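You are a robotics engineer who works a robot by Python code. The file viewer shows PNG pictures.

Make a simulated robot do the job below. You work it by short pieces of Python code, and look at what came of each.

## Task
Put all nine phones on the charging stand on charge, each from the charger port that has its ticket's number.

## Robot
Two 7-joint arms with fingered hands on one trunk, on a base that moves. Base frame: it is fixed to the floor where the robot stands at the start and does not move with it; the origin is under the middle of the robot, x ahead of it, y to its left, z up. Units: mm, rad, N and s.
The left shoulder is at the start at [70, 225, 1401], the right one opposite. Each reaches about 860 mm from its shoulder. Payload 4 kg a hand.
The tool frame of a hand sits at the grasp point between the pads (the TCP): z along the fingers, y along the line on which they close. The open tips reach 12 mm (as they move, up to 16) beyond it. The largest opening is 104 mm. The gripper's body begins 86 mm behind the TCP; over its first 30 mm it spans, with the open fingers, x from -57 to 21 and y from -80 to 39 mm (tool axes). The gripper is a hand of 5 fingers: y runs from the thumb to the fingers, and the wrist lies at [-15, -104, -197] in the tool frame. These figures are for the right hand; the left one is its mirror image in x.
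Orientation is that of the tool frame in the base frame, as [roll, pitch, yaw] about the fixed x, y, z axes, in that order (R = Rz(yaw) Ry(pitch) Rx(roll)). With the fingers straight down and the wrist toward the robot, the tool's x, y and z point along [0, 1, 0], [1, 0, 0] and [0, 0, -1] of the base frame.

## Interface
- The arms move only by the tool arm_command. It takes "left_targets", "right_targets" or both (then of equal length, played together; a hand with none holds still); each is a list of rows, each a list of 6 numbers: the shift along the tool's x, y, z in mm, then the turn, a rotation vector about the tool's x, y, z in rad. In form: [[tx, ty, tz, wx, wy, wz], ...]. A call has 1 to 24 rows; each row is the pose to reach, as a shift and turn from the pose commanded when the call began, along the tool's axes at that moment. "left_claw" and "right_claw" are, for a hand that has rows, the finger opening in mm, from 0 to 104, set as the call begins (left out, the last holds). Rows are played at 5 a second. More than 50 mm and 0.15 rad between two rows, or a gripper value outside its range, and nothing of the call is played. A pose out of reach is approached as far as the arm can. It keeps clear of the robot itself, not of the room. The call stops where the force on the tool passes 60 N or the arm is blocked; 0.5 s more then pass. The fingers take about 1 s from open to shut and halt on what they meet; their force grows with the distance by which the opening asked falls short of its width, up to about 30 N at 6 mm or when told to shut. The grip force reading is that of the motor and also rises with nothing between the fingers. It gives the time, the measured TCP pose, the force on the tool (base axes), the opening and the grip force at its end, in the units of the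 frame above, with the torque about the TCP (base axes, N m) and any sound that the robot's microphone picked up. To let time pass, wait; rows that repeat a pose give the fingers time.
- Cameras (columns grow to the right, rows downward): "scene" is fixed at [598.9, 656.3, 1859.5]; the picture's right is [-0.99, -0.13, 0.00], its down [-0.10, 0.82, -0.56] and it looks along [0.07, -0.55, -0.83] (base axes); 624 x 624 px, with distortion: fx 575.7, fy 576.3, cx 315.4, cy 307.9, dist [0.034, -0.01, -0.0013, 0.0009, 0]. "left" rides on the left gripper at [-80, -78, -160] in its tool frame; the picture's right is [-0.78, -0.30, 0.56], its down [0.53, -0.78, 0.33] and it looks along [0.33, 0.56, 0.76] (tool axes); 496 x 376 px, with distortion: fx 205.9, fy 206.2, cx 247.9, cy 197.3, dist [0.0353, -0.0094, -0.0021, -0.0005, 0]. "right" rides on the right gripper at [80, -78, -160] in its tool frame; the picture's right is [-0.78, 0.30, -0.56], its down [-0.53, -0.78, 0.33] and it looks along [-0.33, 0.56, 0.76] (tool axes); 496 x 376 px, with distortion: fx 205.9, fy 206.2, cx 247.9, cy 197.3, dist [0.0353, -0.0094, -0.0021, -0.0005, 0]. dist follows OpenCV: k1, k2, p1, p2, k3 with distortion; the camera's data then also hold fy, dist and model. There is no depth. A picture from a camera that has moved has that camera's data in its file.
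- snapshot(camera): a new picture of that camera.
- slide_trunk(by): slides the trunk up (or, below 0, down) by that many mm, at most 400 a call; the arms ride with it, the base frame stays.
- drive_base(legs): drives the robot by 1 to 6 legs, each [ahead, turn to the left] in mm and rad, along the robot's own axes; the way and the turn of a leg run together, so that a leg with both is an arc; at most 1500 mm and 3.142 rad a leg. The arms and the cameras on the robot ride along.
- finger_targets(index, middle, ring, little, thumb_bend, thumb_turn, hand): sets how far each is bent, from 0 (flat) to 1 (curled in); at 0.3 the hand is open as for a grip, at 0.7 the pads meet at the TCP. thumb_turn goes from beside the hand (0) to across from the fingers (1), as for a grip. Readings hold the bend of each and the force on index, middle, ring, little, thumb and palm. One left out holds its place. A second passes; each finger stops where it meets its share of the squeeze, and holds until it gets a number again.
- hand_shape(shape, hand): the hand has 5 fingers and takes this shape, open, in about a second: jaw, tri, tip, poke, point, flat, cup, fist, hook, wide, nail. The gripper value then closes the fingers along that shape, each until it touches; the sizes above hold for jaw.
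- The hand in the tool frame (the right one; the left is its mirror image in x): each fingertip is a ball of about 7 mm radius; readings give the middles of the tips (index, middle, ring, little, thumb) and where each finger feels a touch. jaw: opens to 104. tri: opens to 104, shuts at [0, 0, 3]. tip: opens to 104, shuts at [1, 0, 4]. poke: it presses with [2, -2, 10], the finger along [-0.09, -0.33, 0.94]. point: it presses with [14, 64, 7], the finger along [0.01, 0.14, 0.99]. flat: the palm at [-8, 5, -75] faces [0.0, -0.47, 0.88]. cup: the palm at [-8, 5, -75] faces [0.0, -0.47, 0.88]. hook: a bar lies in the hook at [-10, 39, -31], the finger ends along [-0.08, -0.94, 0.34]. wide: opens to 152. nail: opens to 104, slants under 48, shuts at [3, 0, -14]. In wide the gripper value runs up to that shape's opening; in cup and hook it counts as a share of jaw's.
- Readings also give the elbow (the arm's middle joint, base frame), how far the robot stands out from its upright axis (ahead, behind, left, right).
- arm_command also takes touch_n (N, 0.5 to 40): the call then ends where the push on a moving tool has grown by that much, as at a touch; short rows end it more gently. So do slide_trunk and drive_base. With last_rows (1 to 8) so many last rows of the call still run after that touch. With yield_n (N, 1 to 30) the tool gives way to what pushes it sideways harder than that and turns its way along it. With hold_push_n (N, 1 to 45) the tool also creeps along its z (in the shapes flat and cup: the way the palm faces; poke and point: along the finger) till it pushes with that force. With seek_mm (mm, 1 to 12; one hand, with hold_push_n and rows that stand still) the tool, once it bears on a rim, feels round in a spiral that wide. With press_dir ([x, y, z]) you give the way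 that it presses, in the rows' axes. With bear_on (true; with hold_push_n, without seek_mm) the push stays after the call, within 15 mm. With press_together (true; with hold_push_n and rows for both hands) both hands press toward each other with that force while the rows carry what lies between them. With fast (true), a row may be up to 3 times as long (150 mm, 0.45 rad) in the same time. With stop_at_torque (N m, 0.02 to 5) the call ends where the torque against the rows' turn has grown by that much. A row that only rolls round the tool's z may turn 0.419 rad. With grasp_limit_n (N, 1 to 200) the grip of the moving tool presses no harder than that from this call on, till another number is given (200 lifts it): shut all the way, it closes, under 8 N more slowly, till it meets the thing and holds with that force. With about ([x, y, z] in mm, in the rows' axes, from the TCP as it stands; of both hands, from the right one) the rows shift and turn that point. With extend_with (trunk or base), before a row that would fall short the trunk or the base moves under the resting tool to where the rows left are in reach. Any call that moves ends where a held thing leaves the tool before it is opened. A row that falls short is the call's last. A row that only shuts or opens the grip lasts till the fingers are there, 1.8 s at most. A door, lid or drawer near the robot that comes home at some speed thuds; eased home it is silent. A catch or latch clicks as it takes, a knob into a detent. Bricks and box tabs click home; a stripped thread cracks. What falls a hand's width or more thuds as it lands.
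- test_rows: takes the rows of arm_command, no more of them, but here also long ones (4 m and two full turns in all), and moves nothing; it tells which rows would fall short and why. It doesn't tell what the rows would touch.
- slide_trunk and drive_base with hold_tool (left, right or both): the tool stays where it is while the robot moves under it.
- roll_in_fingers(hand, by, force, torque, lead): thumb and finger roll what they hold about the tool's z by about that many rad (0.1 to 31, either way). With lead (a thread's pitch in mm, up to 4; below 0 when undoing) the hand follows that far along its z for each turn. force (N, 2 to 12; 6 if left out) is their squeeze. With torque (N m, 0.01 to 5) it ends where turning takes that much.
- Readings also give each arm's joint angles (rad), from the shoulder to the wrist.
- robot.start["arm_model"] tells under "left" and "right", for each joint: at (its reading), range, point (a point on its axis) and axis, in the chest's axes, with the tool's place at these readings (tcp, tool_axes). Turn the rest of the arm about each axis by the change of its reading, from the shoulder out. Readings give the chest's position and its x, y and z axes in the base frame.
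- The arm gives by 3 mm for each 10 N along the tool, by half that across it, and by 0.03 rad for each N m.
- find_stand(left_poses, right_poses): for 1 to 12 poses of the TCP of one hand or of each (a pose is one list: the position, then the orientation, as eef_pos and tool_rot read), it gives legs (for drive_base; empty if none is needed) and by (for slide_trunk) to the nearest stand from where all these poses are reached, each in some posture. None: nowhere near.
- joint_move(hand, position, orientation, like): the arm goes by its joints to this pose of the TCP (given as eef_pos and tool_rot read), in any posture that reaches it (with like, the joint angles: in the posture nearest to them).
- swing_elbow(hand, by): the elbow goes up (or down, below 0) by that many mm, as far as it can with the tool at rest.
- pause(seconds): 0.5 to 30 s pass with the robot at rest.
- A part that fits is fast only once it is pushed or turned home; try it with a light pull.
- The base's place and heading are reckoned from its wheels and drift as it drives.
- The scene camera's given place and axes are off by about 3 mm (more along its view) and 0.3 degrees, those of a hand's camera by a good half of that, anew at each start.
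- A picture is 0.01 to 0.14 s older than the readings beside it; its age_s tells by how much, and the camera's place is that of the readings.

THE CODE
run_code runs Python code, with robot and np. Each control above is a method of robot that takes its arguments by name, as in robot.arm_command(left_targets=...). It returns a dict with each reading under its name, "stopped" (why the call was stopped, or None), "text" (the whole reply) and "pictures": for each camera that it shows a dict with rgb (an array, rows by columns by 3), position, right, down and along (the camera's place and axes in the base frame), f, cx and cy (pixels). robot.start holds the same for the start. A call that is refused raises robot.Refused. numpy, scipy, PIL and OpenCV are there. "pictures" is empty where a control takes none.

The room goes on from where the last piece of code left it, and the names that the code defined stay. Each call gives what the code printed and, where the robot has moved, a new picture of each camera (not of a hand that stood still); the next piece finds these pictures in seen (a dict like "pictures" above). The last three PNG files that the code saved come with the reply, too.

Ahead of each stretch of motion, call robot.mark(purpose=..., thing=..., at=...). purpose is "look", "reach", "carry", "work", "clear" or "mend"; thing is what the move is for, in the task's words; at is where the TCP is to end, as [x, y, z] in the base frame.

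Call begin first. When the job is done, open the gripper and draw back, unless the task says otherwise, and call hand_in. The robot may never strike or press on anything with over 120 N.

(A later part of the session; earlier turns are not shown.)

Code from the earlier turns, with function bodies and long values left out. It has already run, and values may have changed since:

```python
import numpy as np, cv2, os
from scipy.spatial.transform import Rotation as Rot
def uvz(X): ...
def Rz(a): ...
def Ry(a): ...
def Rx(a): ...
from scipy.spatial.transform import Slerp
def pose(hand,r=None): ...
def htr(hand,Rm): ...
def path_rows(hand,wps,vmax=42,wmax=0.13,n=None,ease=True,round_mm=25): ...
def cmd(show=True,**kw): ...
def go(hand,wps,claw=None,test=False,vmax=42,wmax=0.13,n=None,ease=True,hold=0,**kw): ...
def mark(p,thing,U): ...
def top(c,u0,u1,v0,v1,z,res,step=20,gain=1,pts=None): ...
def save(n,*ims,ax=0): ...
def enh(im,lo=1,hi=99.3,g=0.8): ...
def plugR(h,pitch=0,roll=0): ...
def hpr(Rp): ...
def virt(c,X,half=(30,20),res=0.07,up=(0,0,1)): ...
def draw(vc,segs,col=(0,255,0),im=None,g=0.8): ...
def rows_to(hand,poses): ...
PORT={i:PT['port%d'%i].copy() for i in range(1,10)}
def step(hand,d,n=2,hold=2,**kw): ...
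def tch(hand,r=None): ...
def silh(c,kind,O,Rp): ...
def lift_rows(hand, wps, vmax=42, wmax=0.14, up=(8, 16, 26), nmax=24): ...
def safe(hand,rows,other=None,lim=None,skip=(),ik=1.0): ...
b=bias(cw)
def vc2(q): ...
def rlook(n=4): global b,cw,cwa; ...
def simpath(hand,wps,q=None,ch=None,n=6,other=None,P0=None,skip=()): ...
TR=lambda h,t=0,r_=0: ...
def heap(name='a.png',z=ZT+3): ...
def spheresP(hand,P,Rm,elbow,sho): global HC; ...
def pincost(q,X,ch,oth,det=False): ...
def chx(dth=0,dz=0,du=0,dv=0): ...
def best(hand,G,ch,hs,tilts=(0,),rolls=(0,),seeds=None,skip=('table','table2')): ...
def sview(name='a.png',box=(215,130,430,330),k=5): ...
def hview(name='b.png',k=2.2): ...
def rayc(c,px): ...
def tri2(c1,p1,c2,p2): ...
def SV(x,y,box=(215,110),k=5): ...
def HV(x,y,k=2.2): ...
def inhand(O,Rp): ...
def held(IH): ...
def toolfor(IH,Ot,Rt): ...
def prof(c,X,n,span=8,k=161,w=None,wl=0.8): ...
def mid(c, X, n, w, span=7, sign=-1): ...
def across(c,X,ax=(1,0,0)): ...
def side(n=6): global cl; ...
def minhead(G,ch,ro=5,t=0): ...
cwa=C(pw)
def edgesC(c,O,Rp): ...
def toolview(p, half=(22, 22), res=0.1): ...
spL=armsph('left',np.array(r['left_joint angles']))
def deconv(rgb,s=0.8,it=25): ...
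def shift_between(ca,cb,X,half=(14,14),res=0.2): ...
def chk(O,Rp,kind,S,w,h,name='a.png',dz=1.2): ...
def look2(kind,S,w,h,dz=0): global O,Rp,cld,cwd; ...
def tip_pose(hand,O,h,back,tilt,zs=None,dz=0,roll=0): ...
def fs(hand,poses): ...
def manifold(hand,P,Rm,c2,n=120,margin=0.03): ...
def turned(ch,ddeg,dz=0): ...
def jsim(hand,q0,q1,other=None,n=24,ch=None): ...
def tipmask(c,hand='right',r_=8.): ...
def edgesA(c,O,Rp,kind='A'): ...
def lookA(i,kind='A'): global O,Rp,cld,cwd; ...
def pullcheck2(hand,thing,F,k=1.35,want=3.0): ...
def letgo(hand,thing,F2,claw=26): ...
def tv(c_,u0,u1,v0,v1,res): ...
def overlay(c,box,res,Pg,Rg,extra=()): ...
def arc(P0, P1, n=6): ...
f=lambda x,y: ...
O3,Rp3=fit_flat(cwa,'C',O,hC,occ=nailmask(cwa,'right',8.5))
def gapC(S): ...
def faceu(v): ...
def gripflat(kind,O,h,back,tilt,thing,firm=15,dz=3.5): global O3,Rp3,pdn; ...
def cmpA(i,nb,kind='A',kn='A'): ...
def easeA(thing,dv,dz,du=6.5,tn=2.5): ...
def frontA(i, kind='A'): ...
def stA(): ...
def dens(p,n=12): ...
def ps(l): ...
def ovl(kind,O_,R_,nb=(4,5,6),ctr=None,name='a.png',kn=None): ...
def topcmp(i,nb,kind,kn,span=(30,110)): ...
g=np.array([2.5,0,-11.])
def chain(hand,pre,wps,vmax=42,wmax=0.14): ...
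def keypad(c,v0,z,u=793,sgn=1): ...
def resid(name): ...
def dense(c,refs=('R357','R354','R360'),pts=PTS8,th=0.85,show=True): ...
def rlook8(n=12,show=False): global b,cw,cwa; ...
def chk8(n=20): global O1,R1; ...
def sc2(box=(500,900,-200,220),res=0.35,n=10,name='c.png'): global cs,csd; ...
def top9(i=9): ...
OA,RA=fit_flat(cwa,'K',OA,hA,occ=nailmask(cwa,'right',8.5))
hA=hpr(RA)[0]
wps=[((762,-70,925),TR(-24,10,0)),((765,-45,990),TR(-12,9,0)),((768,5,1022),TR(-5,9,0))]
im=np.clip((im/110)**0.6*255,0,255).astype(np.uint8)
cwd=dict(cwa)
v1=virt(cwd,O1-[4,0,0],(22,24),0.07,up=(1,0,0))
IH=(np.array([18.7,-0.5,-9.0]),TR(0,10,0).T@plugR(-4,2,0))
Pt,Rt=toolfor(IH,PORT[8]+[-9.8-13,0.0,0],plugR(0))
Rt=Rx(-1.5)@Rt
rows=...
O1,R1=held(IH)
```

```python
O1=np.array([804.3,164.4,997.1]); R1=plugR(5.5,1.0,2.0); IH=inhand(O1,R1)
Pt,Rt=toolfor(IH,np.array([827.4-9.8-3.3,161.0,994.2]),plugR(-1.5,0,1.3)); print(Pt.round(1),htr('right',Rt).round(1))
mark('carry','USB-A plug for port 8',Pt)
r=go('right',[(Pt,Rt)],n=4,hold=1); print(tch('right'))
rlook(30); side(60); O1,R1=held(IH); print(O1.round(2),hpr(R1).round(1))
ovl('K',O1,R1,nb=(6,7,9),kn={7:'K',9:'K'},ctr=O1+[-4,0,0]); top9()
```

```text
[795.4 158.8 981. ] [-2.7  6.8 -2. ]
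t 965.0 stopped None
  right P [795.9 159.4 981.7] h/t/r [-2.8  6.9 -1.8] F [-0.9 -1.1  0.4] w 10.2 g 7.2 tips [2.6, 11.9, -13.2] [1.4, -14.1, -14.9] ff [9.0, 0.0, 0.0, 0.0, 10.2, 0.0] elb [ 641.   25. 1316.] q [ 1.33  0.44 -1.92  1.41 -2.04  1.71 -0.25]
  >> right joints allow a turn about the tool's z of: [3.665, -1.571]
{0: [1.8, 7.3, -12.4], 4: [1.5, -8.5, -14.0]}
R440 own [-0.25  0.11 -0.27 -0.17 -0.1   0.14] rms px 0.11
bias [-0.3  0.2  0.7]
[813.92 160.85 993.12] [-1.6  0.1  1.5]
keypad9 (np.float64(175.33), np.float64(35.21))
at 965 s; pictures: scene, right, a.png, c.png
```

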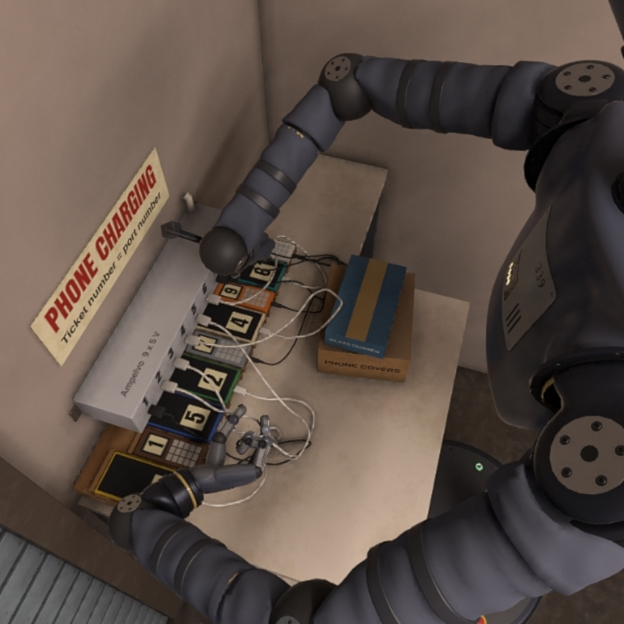

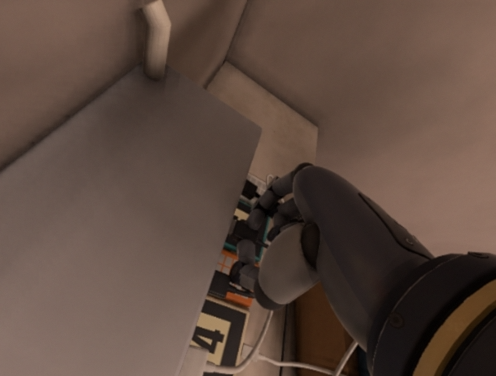

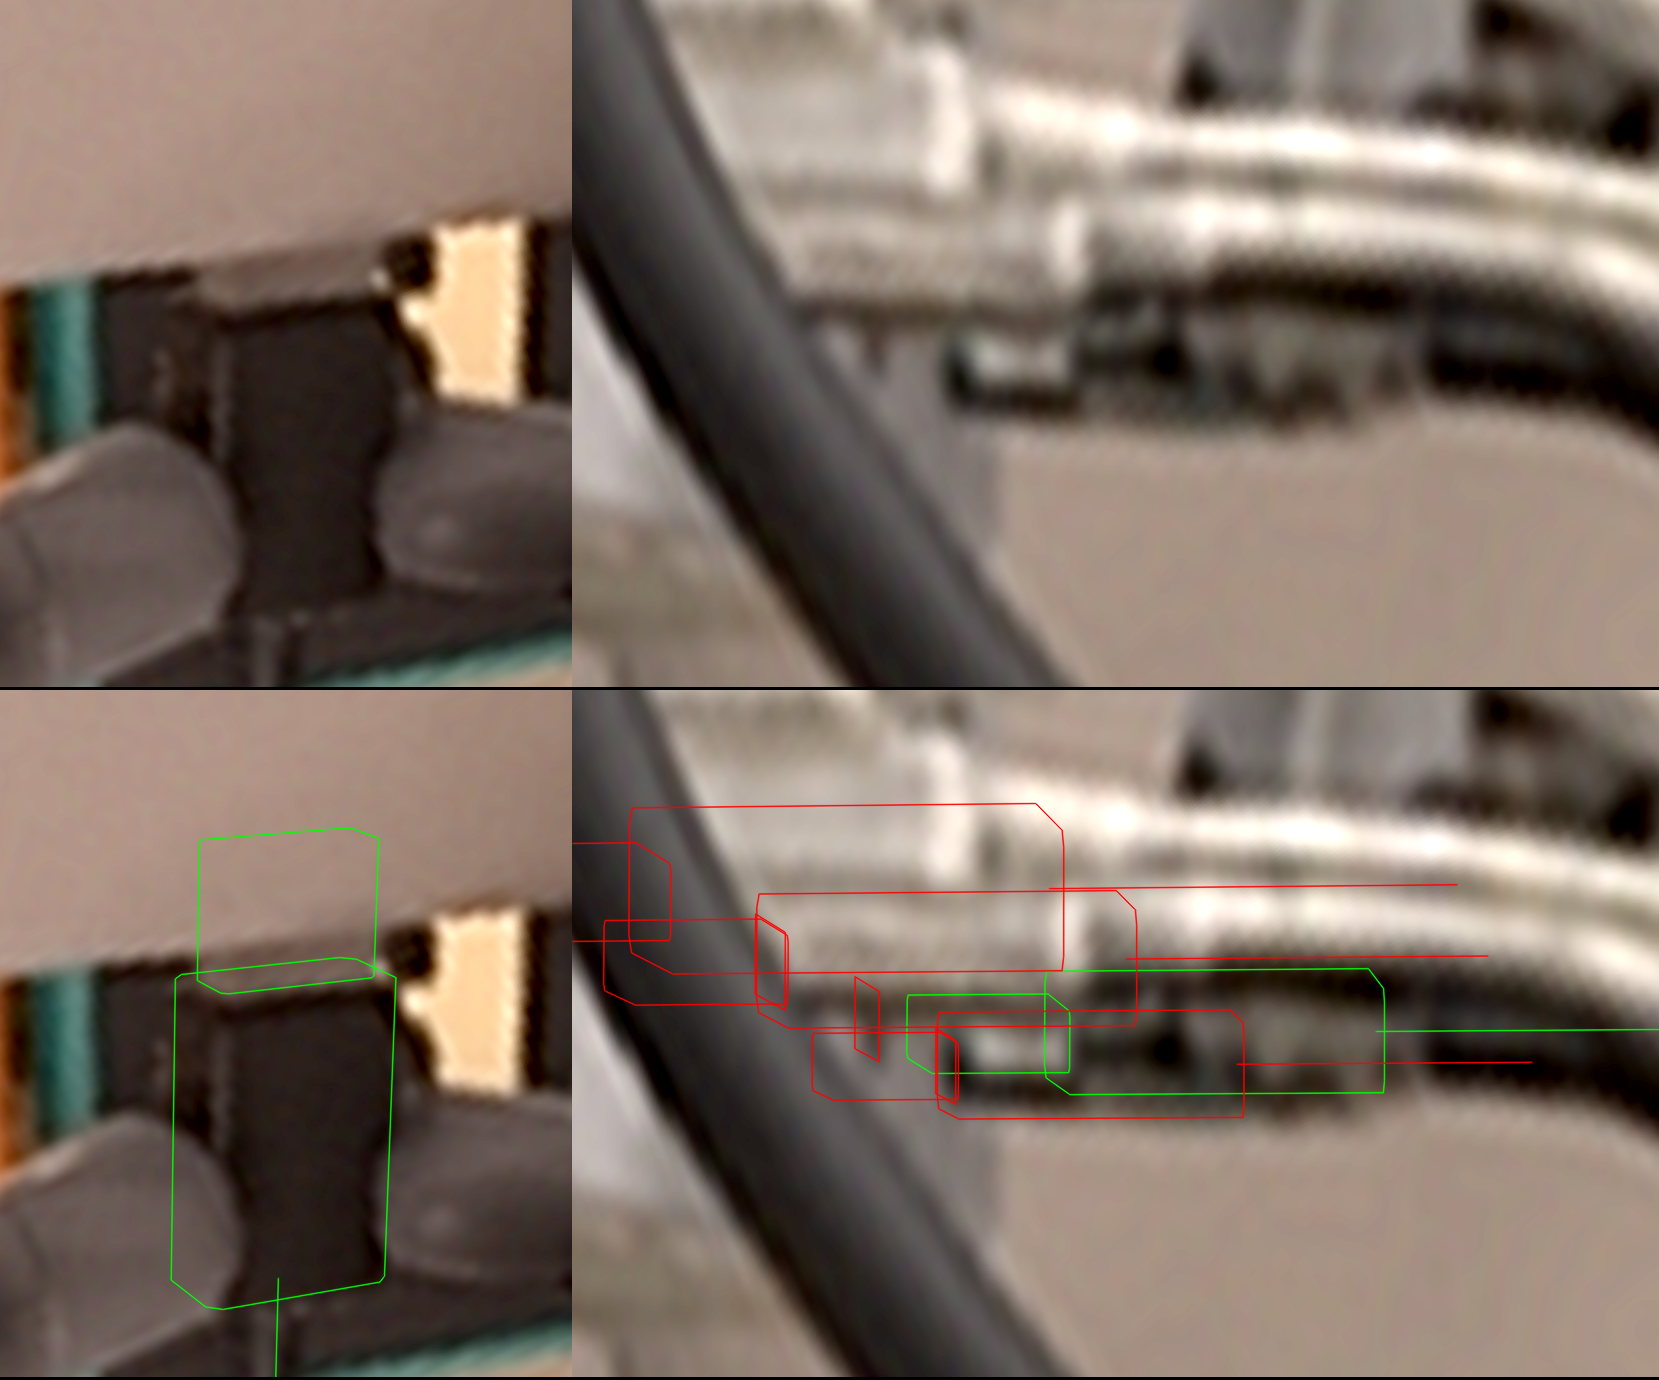

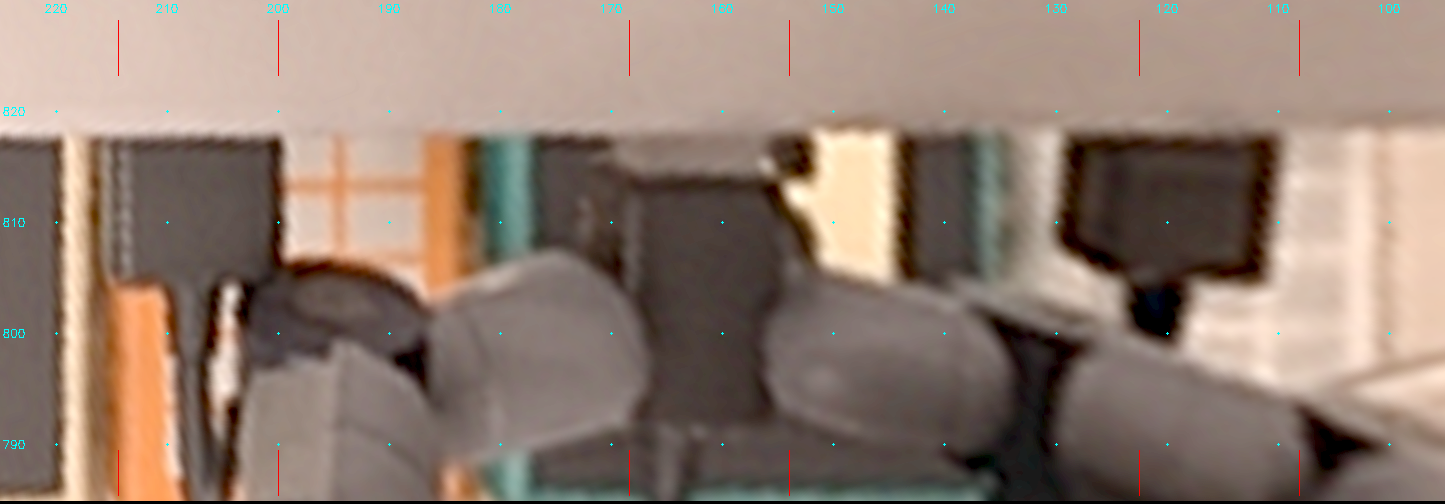

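```python
P,Rm=pose('right'); tip=np.array([813.7+9.8,160.8,993.5])+b; R2=Rz(3.5)@Ry(2)@Rx(3.3)@Rm; P2=tip+[0,0.2,0.8]+R2@Rm.T@(P-tip); print((P2-P).round(2),htr('right',R2).round(1))
mark('work','USB-A plug for port 8',P2+[6.5,0,0])
r=cmd(right_targets=rows_to('right',[((P+P2)/2,Slerp([0,1],Rot.from_matrix([Rm,R2]))(0.5).as_matrix()),(P2+[0.5,0,0],R2)]+[(P2+[u,0,0],R2) for u in (2,3.5,5,6.3,6.3)]),touch_n=2.5,show=False); print(r['stopped']); stA(); print(r['right_fingertips'][0],r['right_fingertips'][4])
rlook(30); side(60); O1=np.array([819.8,161,994.2]); R1=plugR(2); ovl('K',O1,R1,nb=(6,7,9),kn={7:'K',9:'K'},ctr=O1+[-8,0,0]); top9()
```

```text
[-0.32 -0.77  1.69] [0.7 4.8 1.4]
stopped in row 7 (right hand): the force on the tool changed by as much as was asked; the commanded pose now lies on the row's line, as far along as the tool got
[801.6 157.9 984. ] [0.4 4.8 1.2] F [-0.7 -0.2  0.7] T [-0.02  0.02  0.  ] w 9.7 [11.9, 0.1, 0.0, 0.1, 11.8, 0.1] {0: [3.4, 7.4, -11.9], 4: [2.7, -8.9, -14.5]} []
[4.1, 11.4, -13.8] [3.0, -14.0, -14.6]
R441 own [-0.77 -0.18 -0.03  0.08 -0.29  0.32] rms px 0.09
bias [0.3 0.1 1.3]
keypad9 (np.float64(176.37), np.float64(33.34))
at 967 s; pictures: scene, right, a.png, c.png
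```

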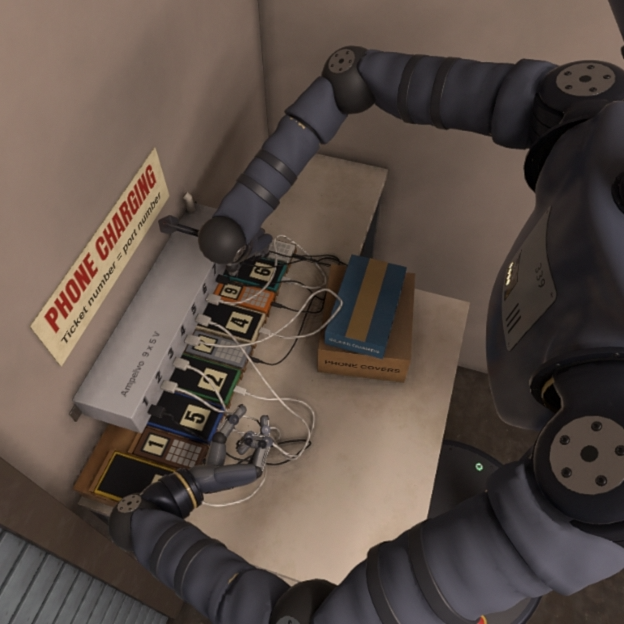

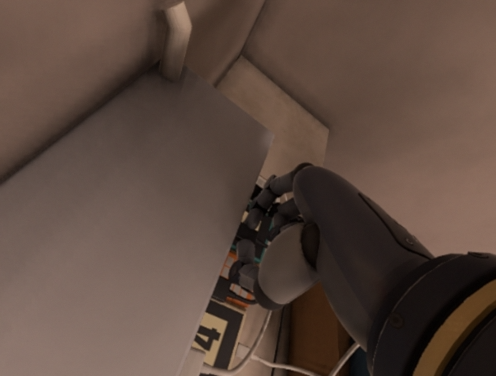

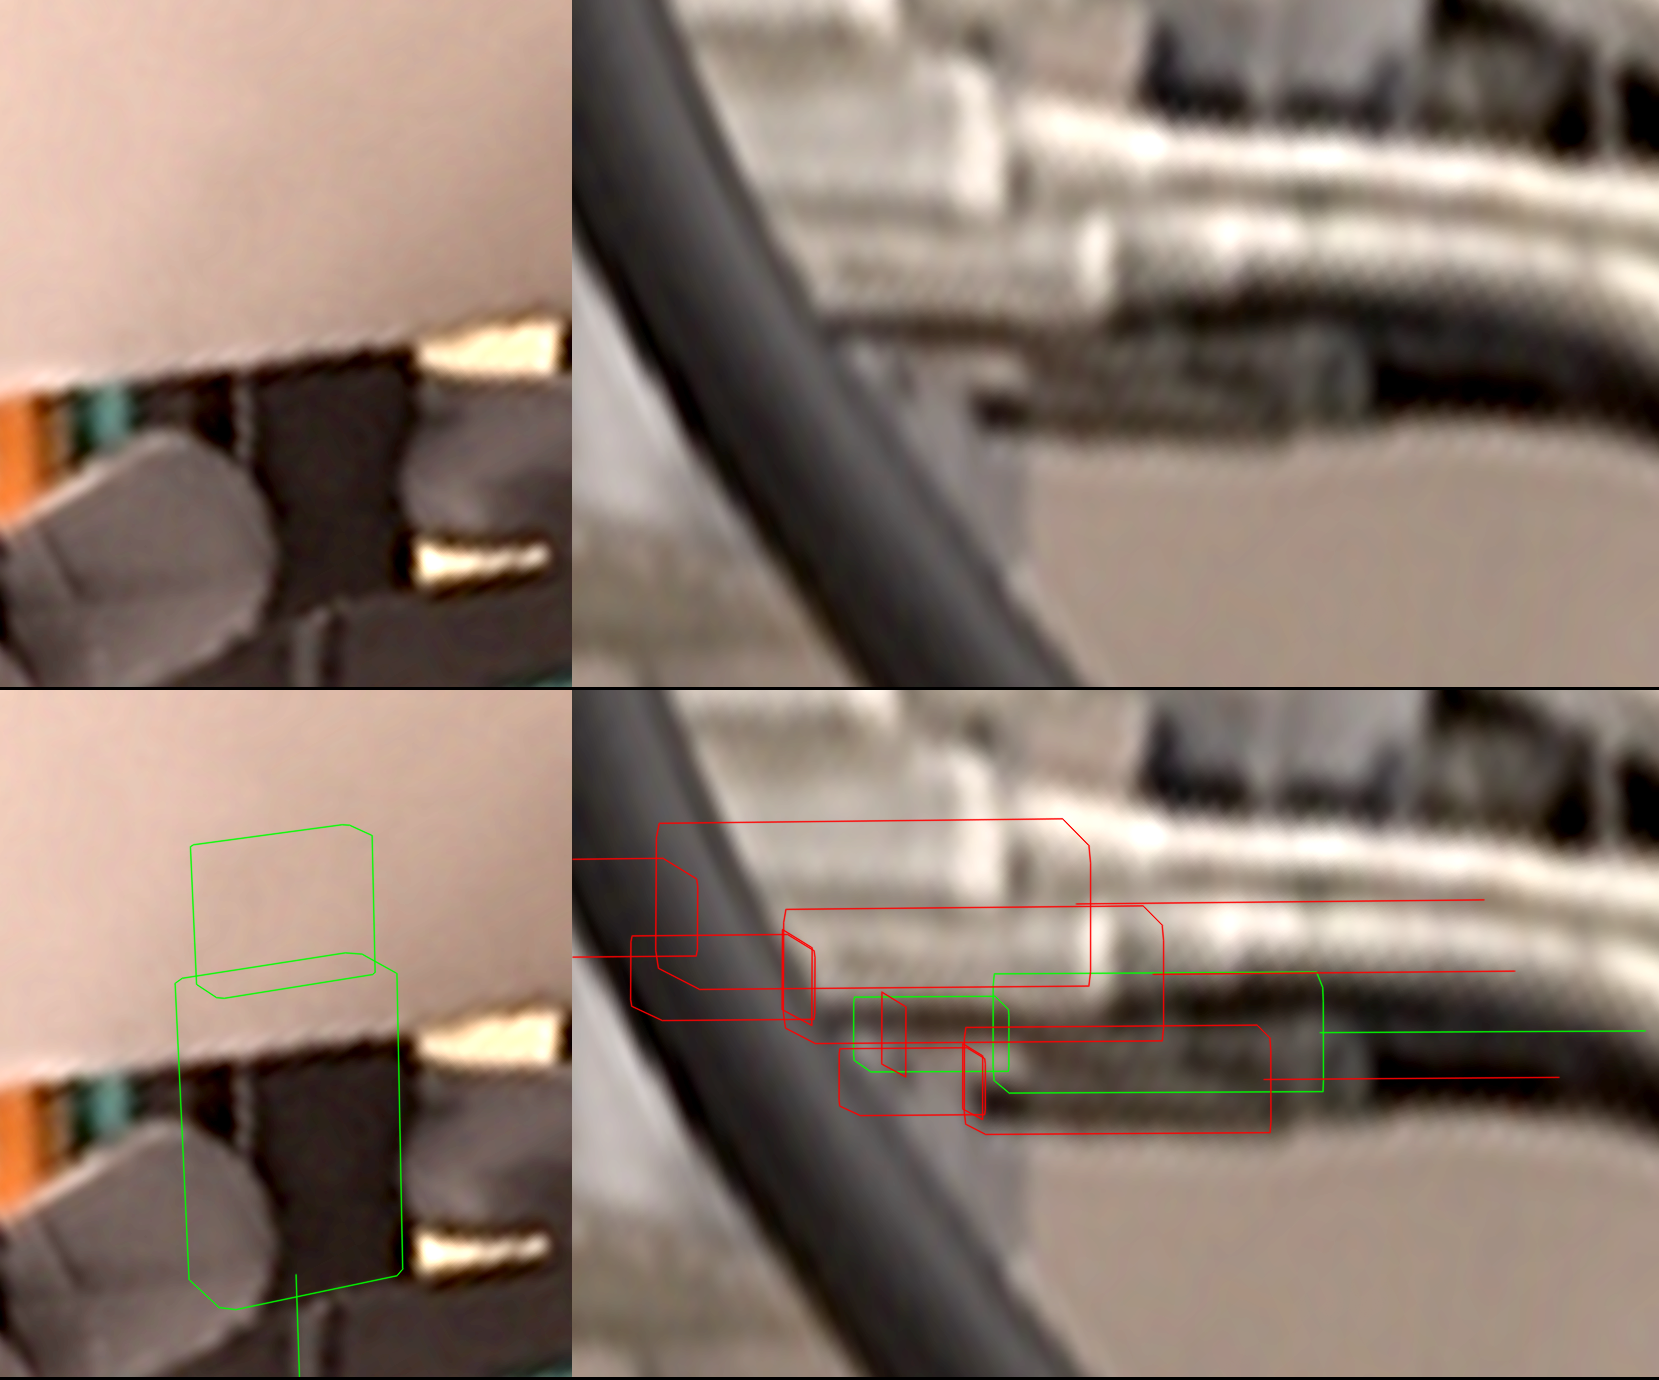

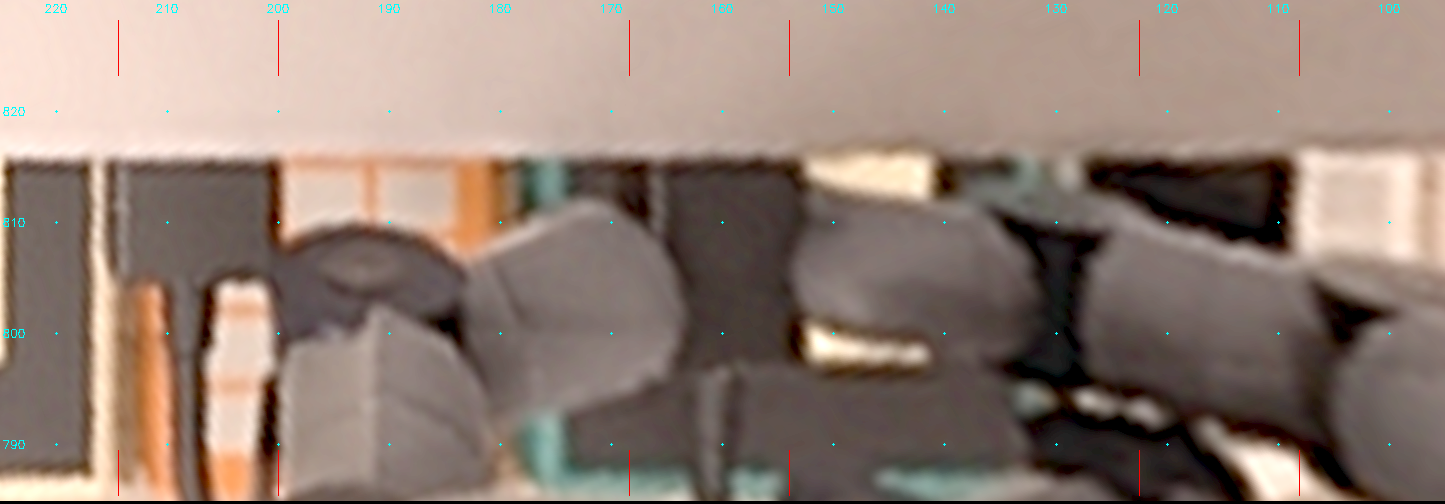

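```python
mark('work','press home USB-A plug for port 8',pose('right')[0]+[8,0,0])
P,Rm=pose('right'); G=P+Rm@g; R2=Rz(-3)@Rm
rows=path_rows('right',[(G+[4,0.8,-0.2]-R2@g,R2)],n=3,ease=False); r=cmd(right_targets=rows+[rows[-1]]*2,grasp_limit_n=20,right_claw=0.,show=False); F,heard=stA(); print(r['right_fingertips'][0],r['right_fingertips'][4])
if F[0]>-8 and abs(F[1])<3:
    r,F,heard=step('right',[3,0.2,-0.2],n=2); stA(); print(r['right_fingertips'][0],r['right_fingertips'][4])
rlook(20); side(40); O1=np.array([822.5,161,994.2]); R1=plugR(0); ovl('K',O1,R1,nb=(6,7,9),kn={7:'K',9:'K'},ctr=O1+[-10,0,0]); top9()
```

```text
[804.4 159.3 982.3] [-2.5  4.6  1.3] F [-4.7 -0.8  0.3] T [ 0.   -0.02  0.02] w 9.6 [21.3, 0.0, 0.1, 0.0, 21.8, 0.1] {0: [2.3, 6.7, -14.4], 4: [2.3, -9.6, -15.4]} []
[3.6, 11.0, -13.8] [3.1, -13.4, -14.5]
 P [804.9 159.1 982.2] F [-7.4 -1.   0.1] w 9.6 ff 20.7 touch [4.4, 7.0, -14.2] [1.9, -9.3, -14.6] [] None
[804.9 159.1 982.2] [-2.6  4.6  1.3] F [-7.4 -1.   0.1] T [ 0.03 -0.14  0.04] w 9.6 [20.7, 0.0, 0.0, 0.1, 20.5, 0.1] {0: [4.4, 7.0, -14.2], 4: [1.9, -9.3, -14.6]} []
[3.6, 11.0, -13.8] [3.1, -13.4, -14.5]
R442 own [-0.4  -0.51  0.24  0.38 -0.22  0.16] rms px 0.03
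bias [ 0.2  0.1 -0.2]
keypad9 (np.float64(nan), np.float64(nan))
at 969 s; pictures: scene, right, a.png, c.png
```

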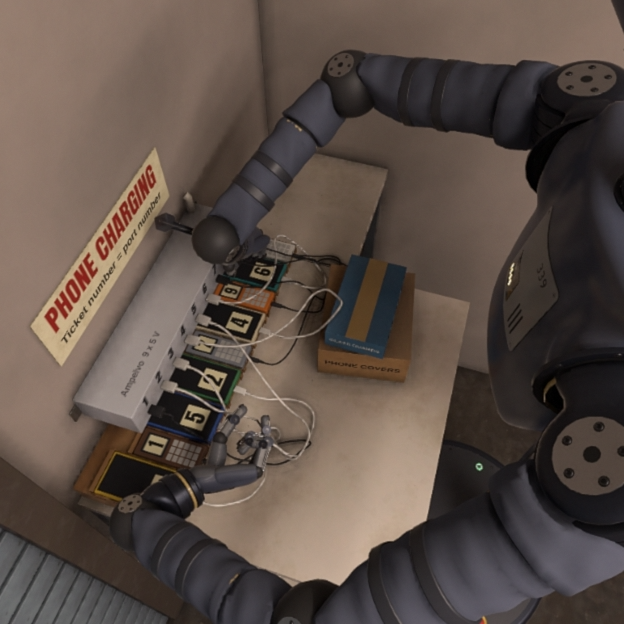

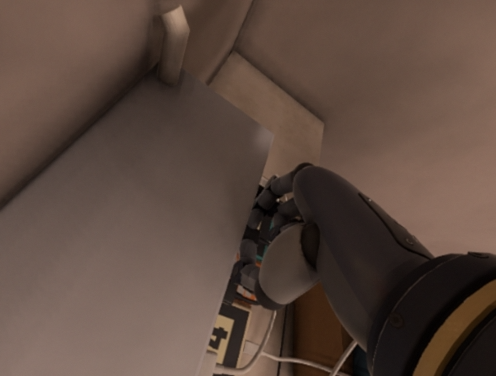

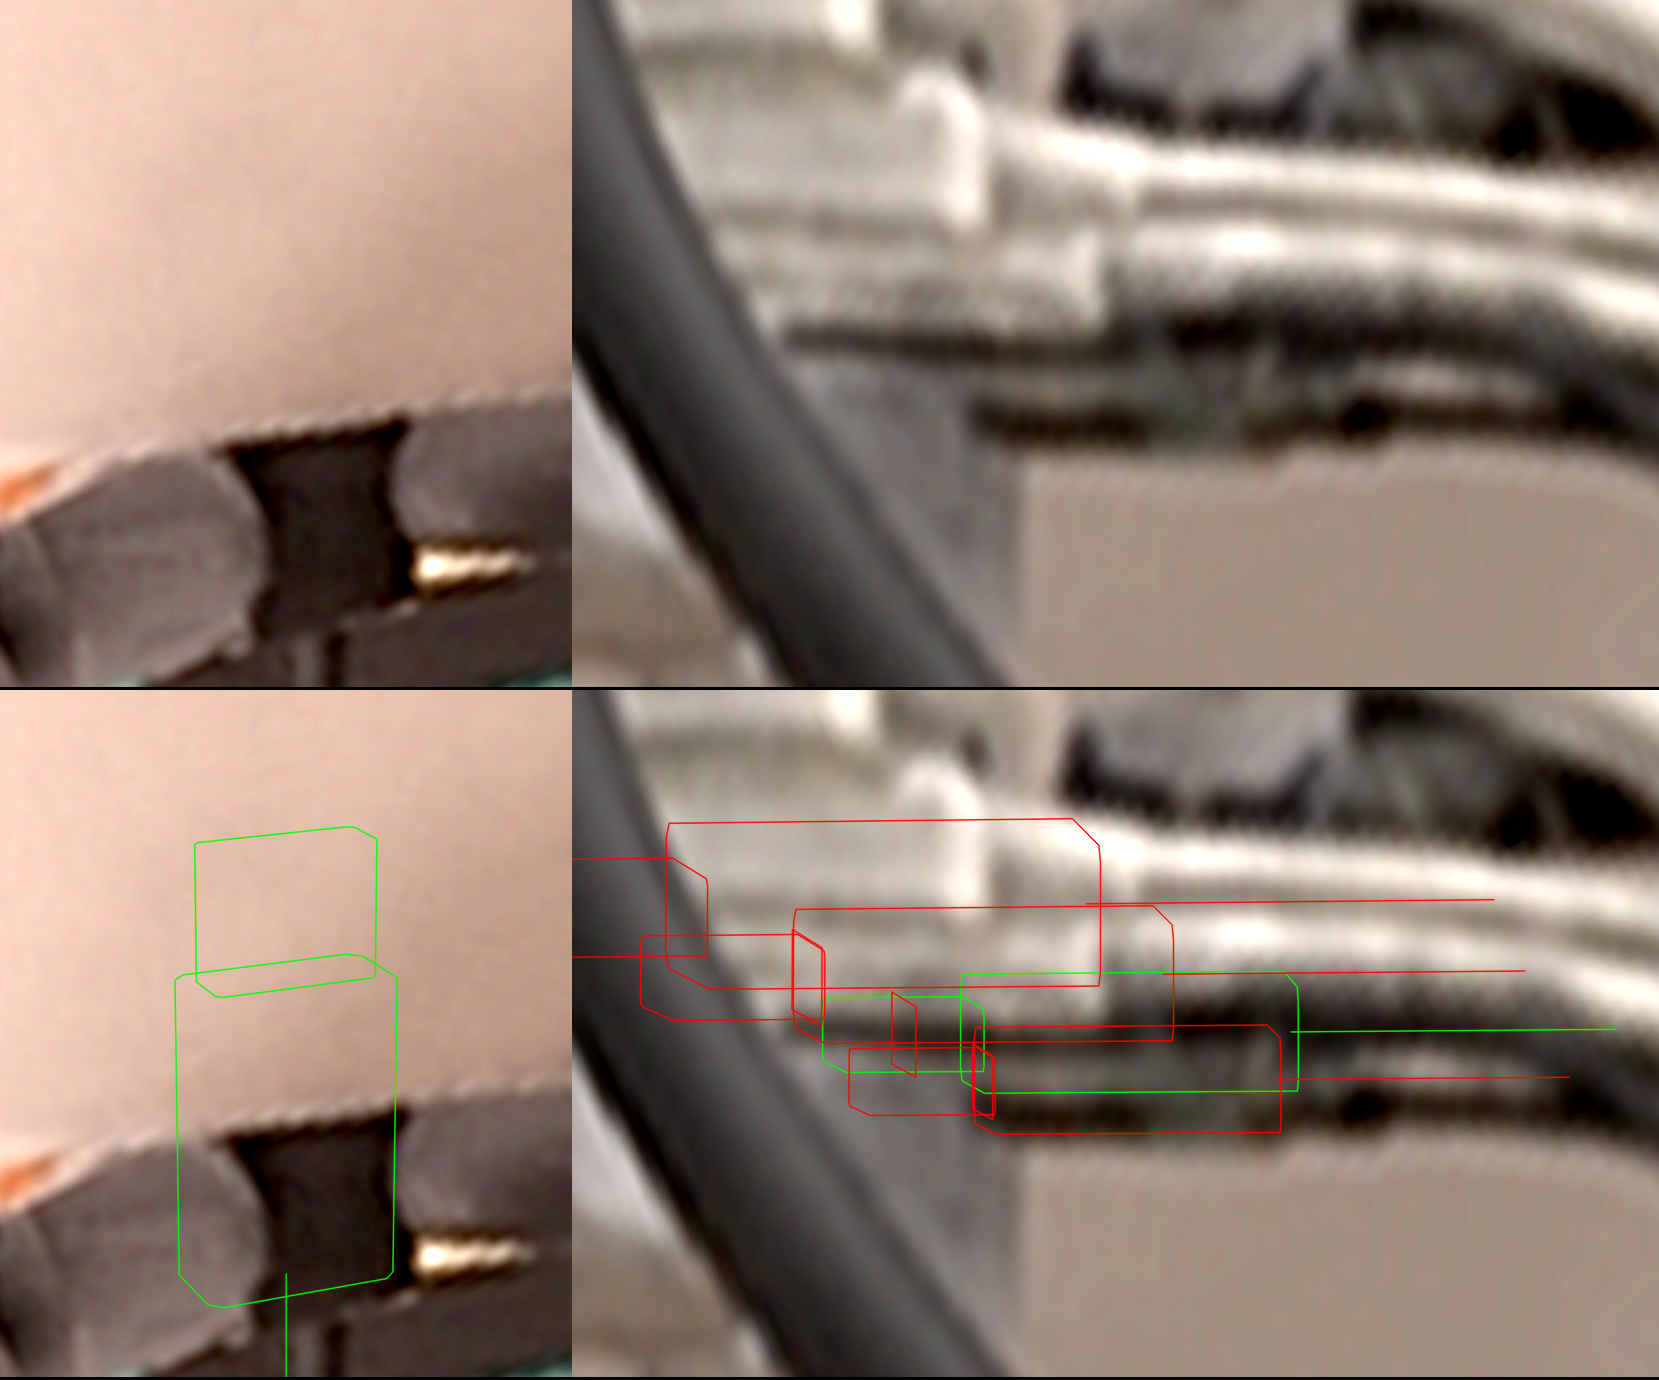

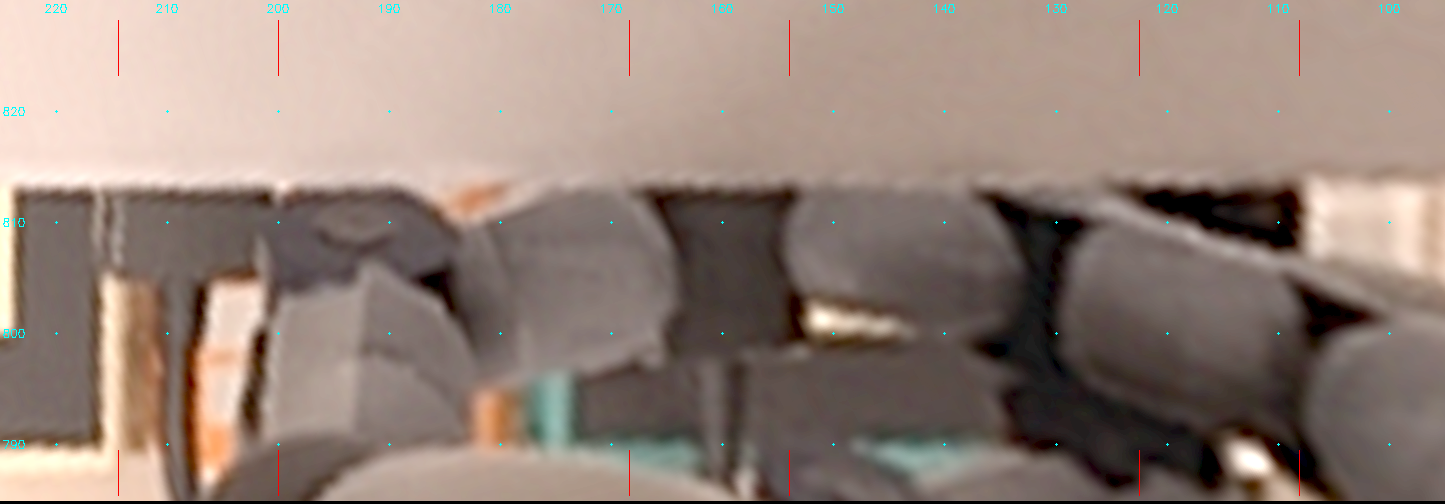

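```python
for d,dv in ((3,0.2),(2.5,0),(2,0),(1.5,0)):
    r,F,heard=step('right',[d,dv,0],n=2); stA()
    if heard or F[0]<-12.8 or abs(F[1])>3.2 or abs(F[2])>3: break
rlook(20); side(40); O1=np.array([824,161,994.2]); R1=plugR(0); ovl('K',O1,R1,nb=(6,7,9),kn={7:'K',9:'K'},ctr=O1+[-11.5,0,0]); top9()
```

```text
P [807.6 159.  983.2] F [-10.3  -1.1   0.7] w 9.6 ff 20.7 touch [4.2, 6.7, -14.7] [2.2, -9.4, -13.8] [] None
[807.6 159.  983.2] [-2.6  4.6  1.2] F [-10.3  -1.1   0.7] T [ 0.03 -0.14  0.02] w 9.6 [20.7, 0.1, 0.1, 0.1, 19.7, 0.1] {0: [4.2, 6.7, -14.7], 4: [2.2, -9.4, -13.8]} []
 P [807.9 159.  983.1] F [-11.9  -1.4   0.5] w 9.3 ff 20.6 touch [5.1, 7.5, -14.9] [1.4, -9.4, -15.0] [] None
[807.9 159.  983.1] [-2.6  4.6  1.2] F [-11.9  -1.4   0.5] T [ 0.03 -0.15  0.01] w 9.3 [20.6, 0.0, 0.1, 0.1, 20.0, 0.0] {0: [5.1, 7.5, -14.9], 4: [1.4, -9.4, -15.0]} []
 P [809.8 158.7 983. ] F [-11.4  -1.6   0.6] w 9.3 ff 20.1 touch [5.3, 7.0, -13.4] [3.1, -8.7, -15.3] ['heard: snap'] None
[809.8 158.7 983. ] [-2.5  4.6  1.3] F [-11.4  -1.6   0.6] T [ 0.08 -0.16  0.06] w 9.3 [20.1, 0.0, 0.1, 0.0, 23.4, 0.0] {0: [5.3, 7.0, -13.4], 4: [3.1, -8.7, -15.3]} ['heard: snap']
R443 own [-1.23 -0.46 -0.61  0.3  -0.47  0.22] rms px 0.09
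bias [-1.  -0.1 -0.1]
keypad9 (np.float64(175.91), np.float64(36.9))
at 972 s; pictures: scene, right, a.png, c.png
```

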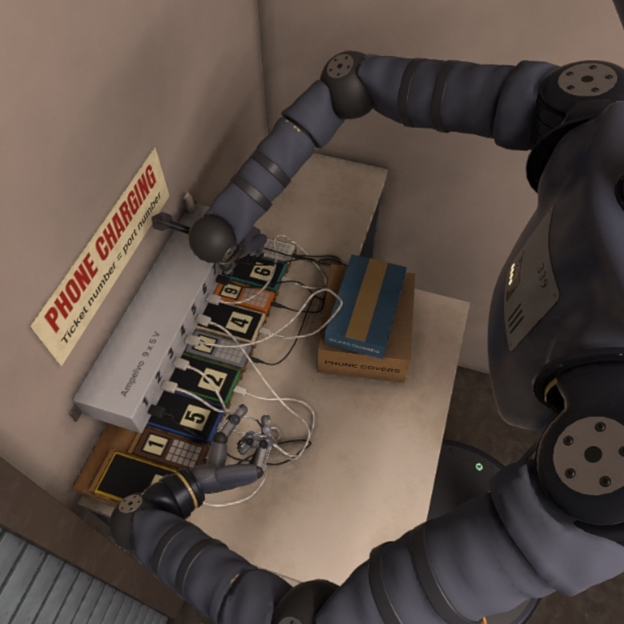

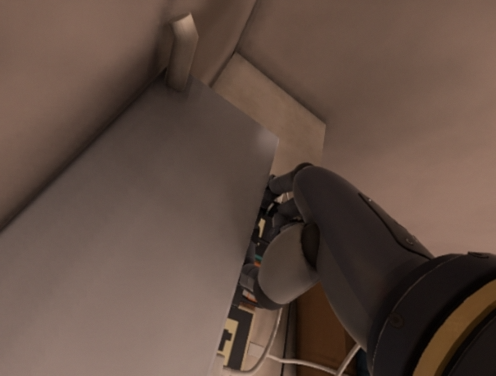

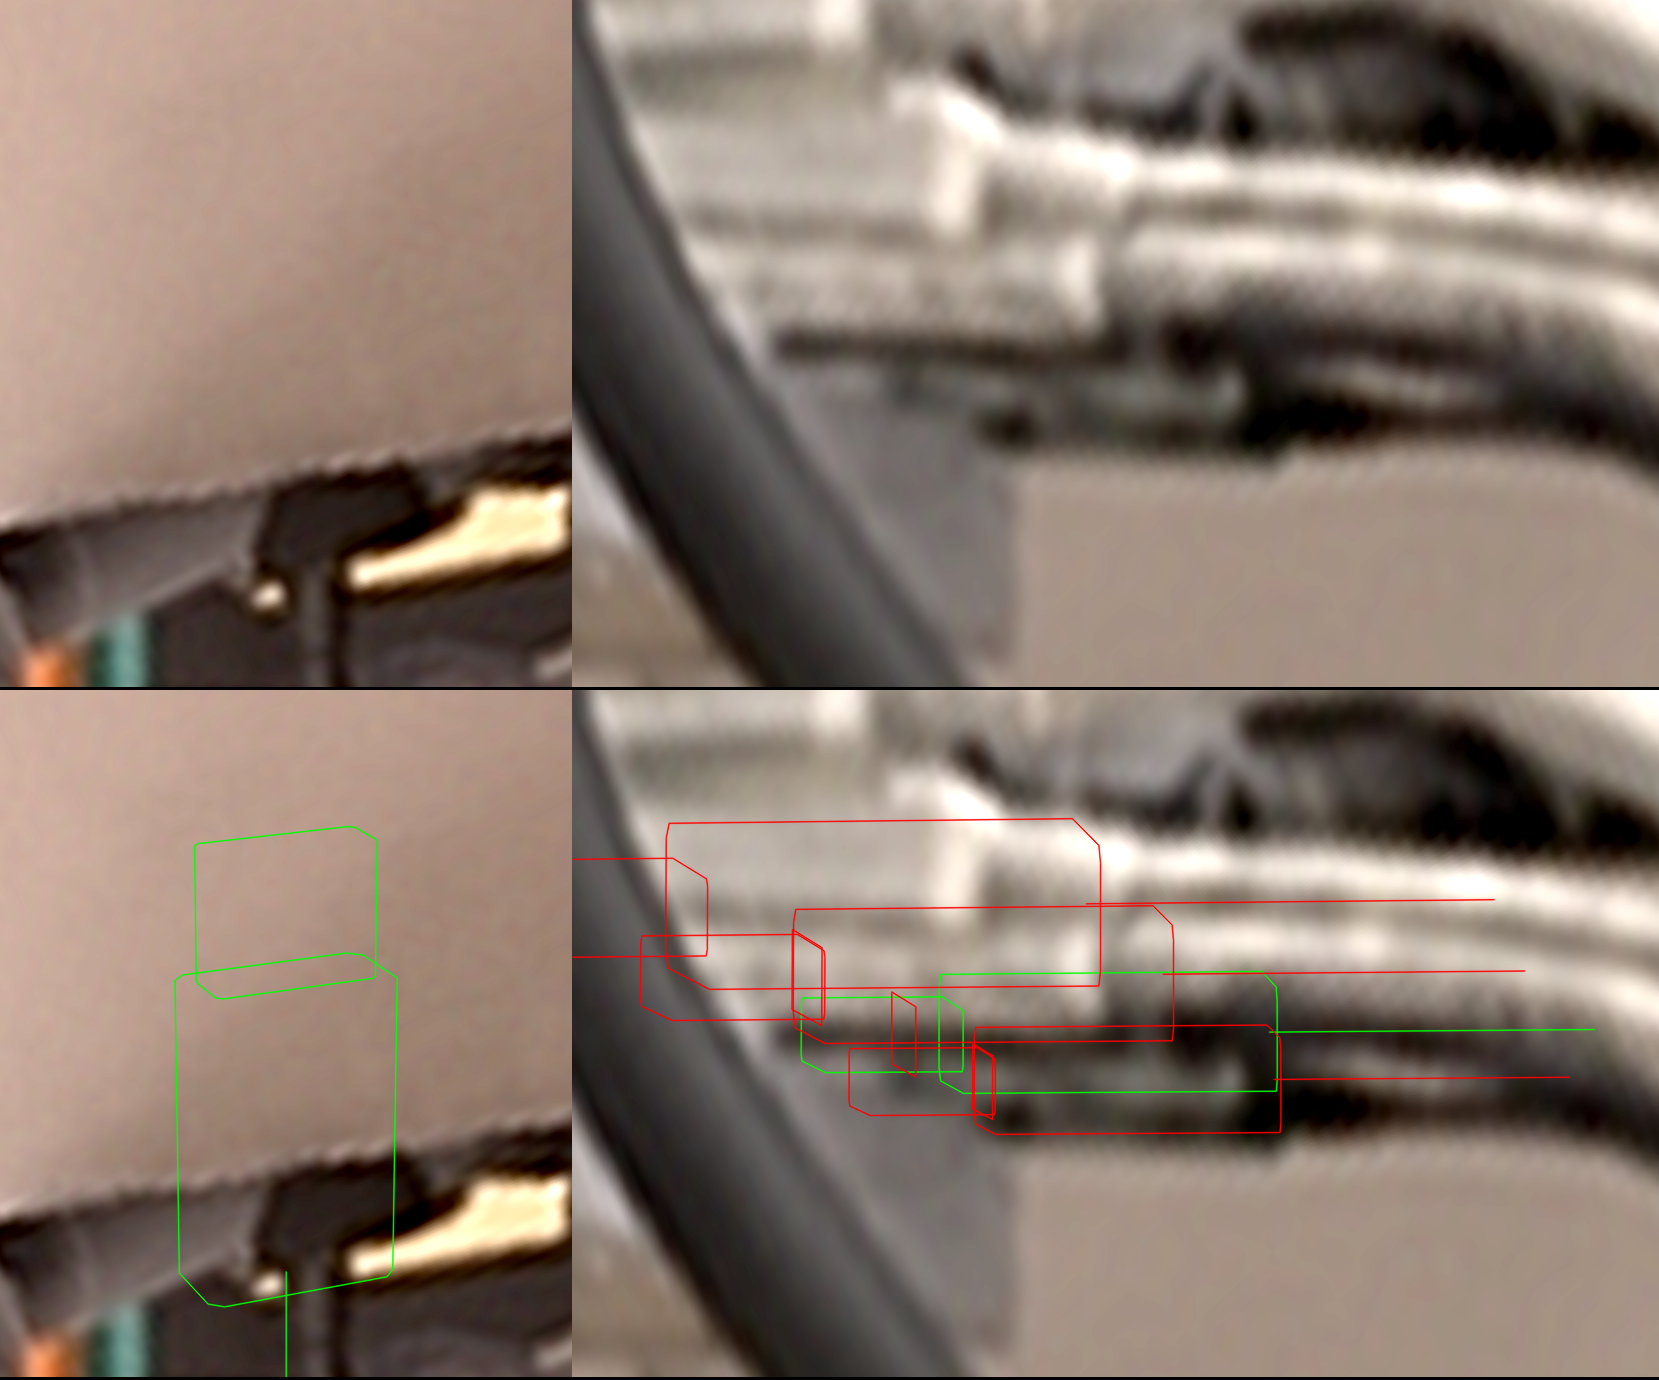

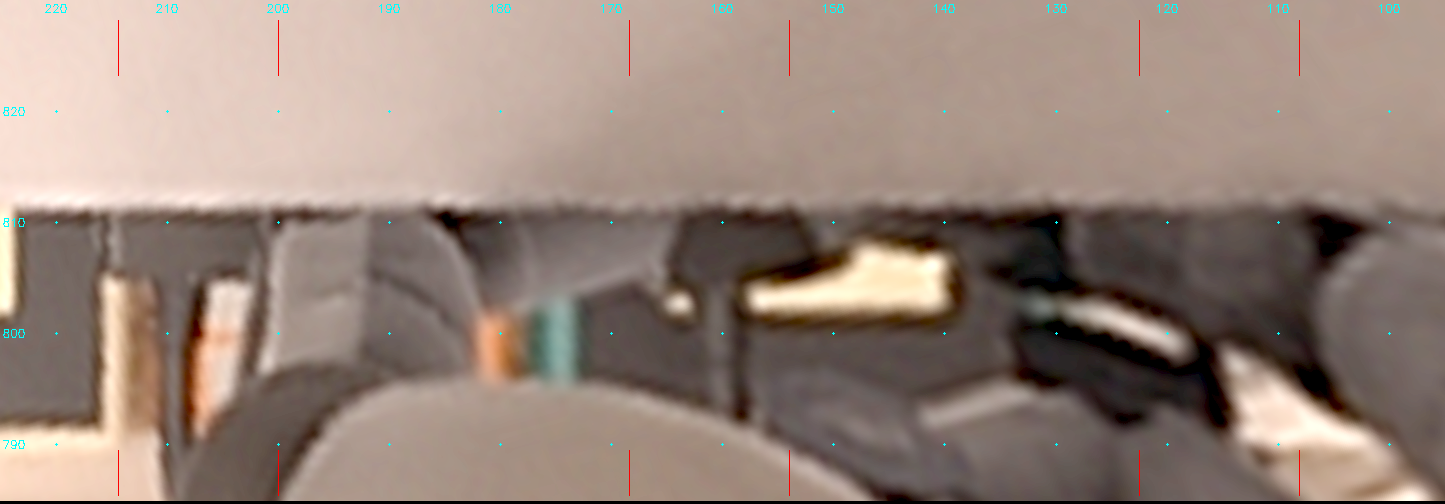

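```python
F2,heard=pullcheck2('right','USB-A plug for port 8',F); stA(); rlook(12); top9()
```

```text
P [807.4 159.1 983.2] F [3.9 0.2 0.1] w 8.7 ff 19.1 touch [5.0, 6.2, -12.5] [6.6, -10.2, -14.4] [] None
[807.4 159.1 983.2] [-2.2  4.8  1.5] F [3.9 0.2 0.1] T [0.02 0.11 0.13] w 8.7 [19.1, 0.1, 0.1, 0.0, 28.1, 0.0] {0: [5.0, 6.2, -12.5], 4: [6.6, -10.2, -14.4]} []
R444 own [-0.58 -0.04 -1.09  0.04 -0.99 -0.81] rms px 0.41
bias [-1.  -0.5 -0.4]
keypad9 (np.float64(175.84), np.float64(36.74))
at 974 s; pictures: scene, c.png
```

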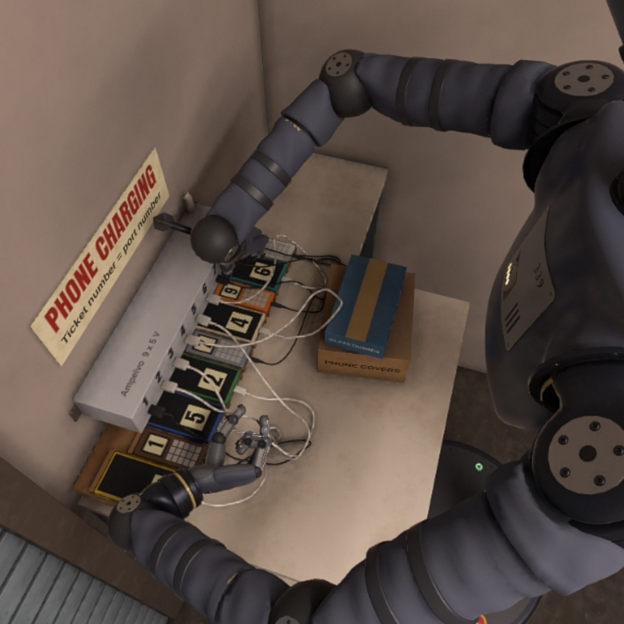

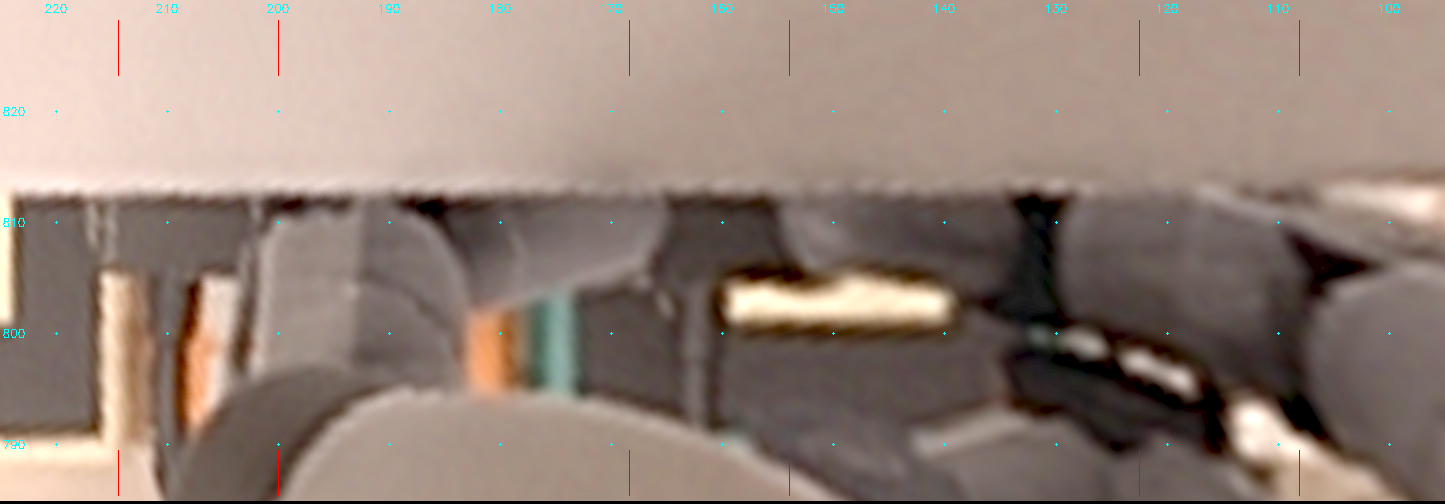

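```python
P,Rm=pose('right'); G=P+Rm@g; Ra=Rx(1.5)@Rm; Rb=Rx(3)@Rm
pre=[(G+[1.6,-2.0,0.8]-Ra@g,Ra),(G+[1.6,-2.0,1.5]-Ra@g,Ra),(G+[0.8,-1.5,7]-Rb@g,Rb),(G+[-4,-1,20]-Rb@g,Rb),(G+[-14,0,40]-Rb@g,Rb)]
mark('clear','USB-A plug for port 8',pre[-1][0])
r=cmd(right_targets=rows_to('right',pre),right_claw=17.5,show=False); print(r['right_width'],tch('right'),r['stopped'],[l for l in r['text'].split('\n') if 'heard' in l],uvz(r['right_force']).round(1))
rlook(30); cwd=dict(cwa); cwd['rgb']=deconv(cwa['rgb'],0.6,10)
im=np.ascontiguousarray(enh(top(cwd,785,832,95,290,997.9,0.12,step=10),g=0.6)); Y=int(round((832-804.7)/0.12)); 
for x in range(0,im.shape[1],24): cv2.line(im,(x,Y),(x+6,Y),(255,0,0),1)
save('a.png',im); sc2(box=(560,930,-120,640),res=0.45,n=20)
```

```text
18.3 None None [] [-0.8 -0.1 -0.1]
R445 own [-0.37 -0.07 -1.56 -0.11 -0.07  0.45] rms px 0.30
bias [-0.8 -0.3 -0.5]
at 975 s; pictures: scene, right, a.png, c.png
```

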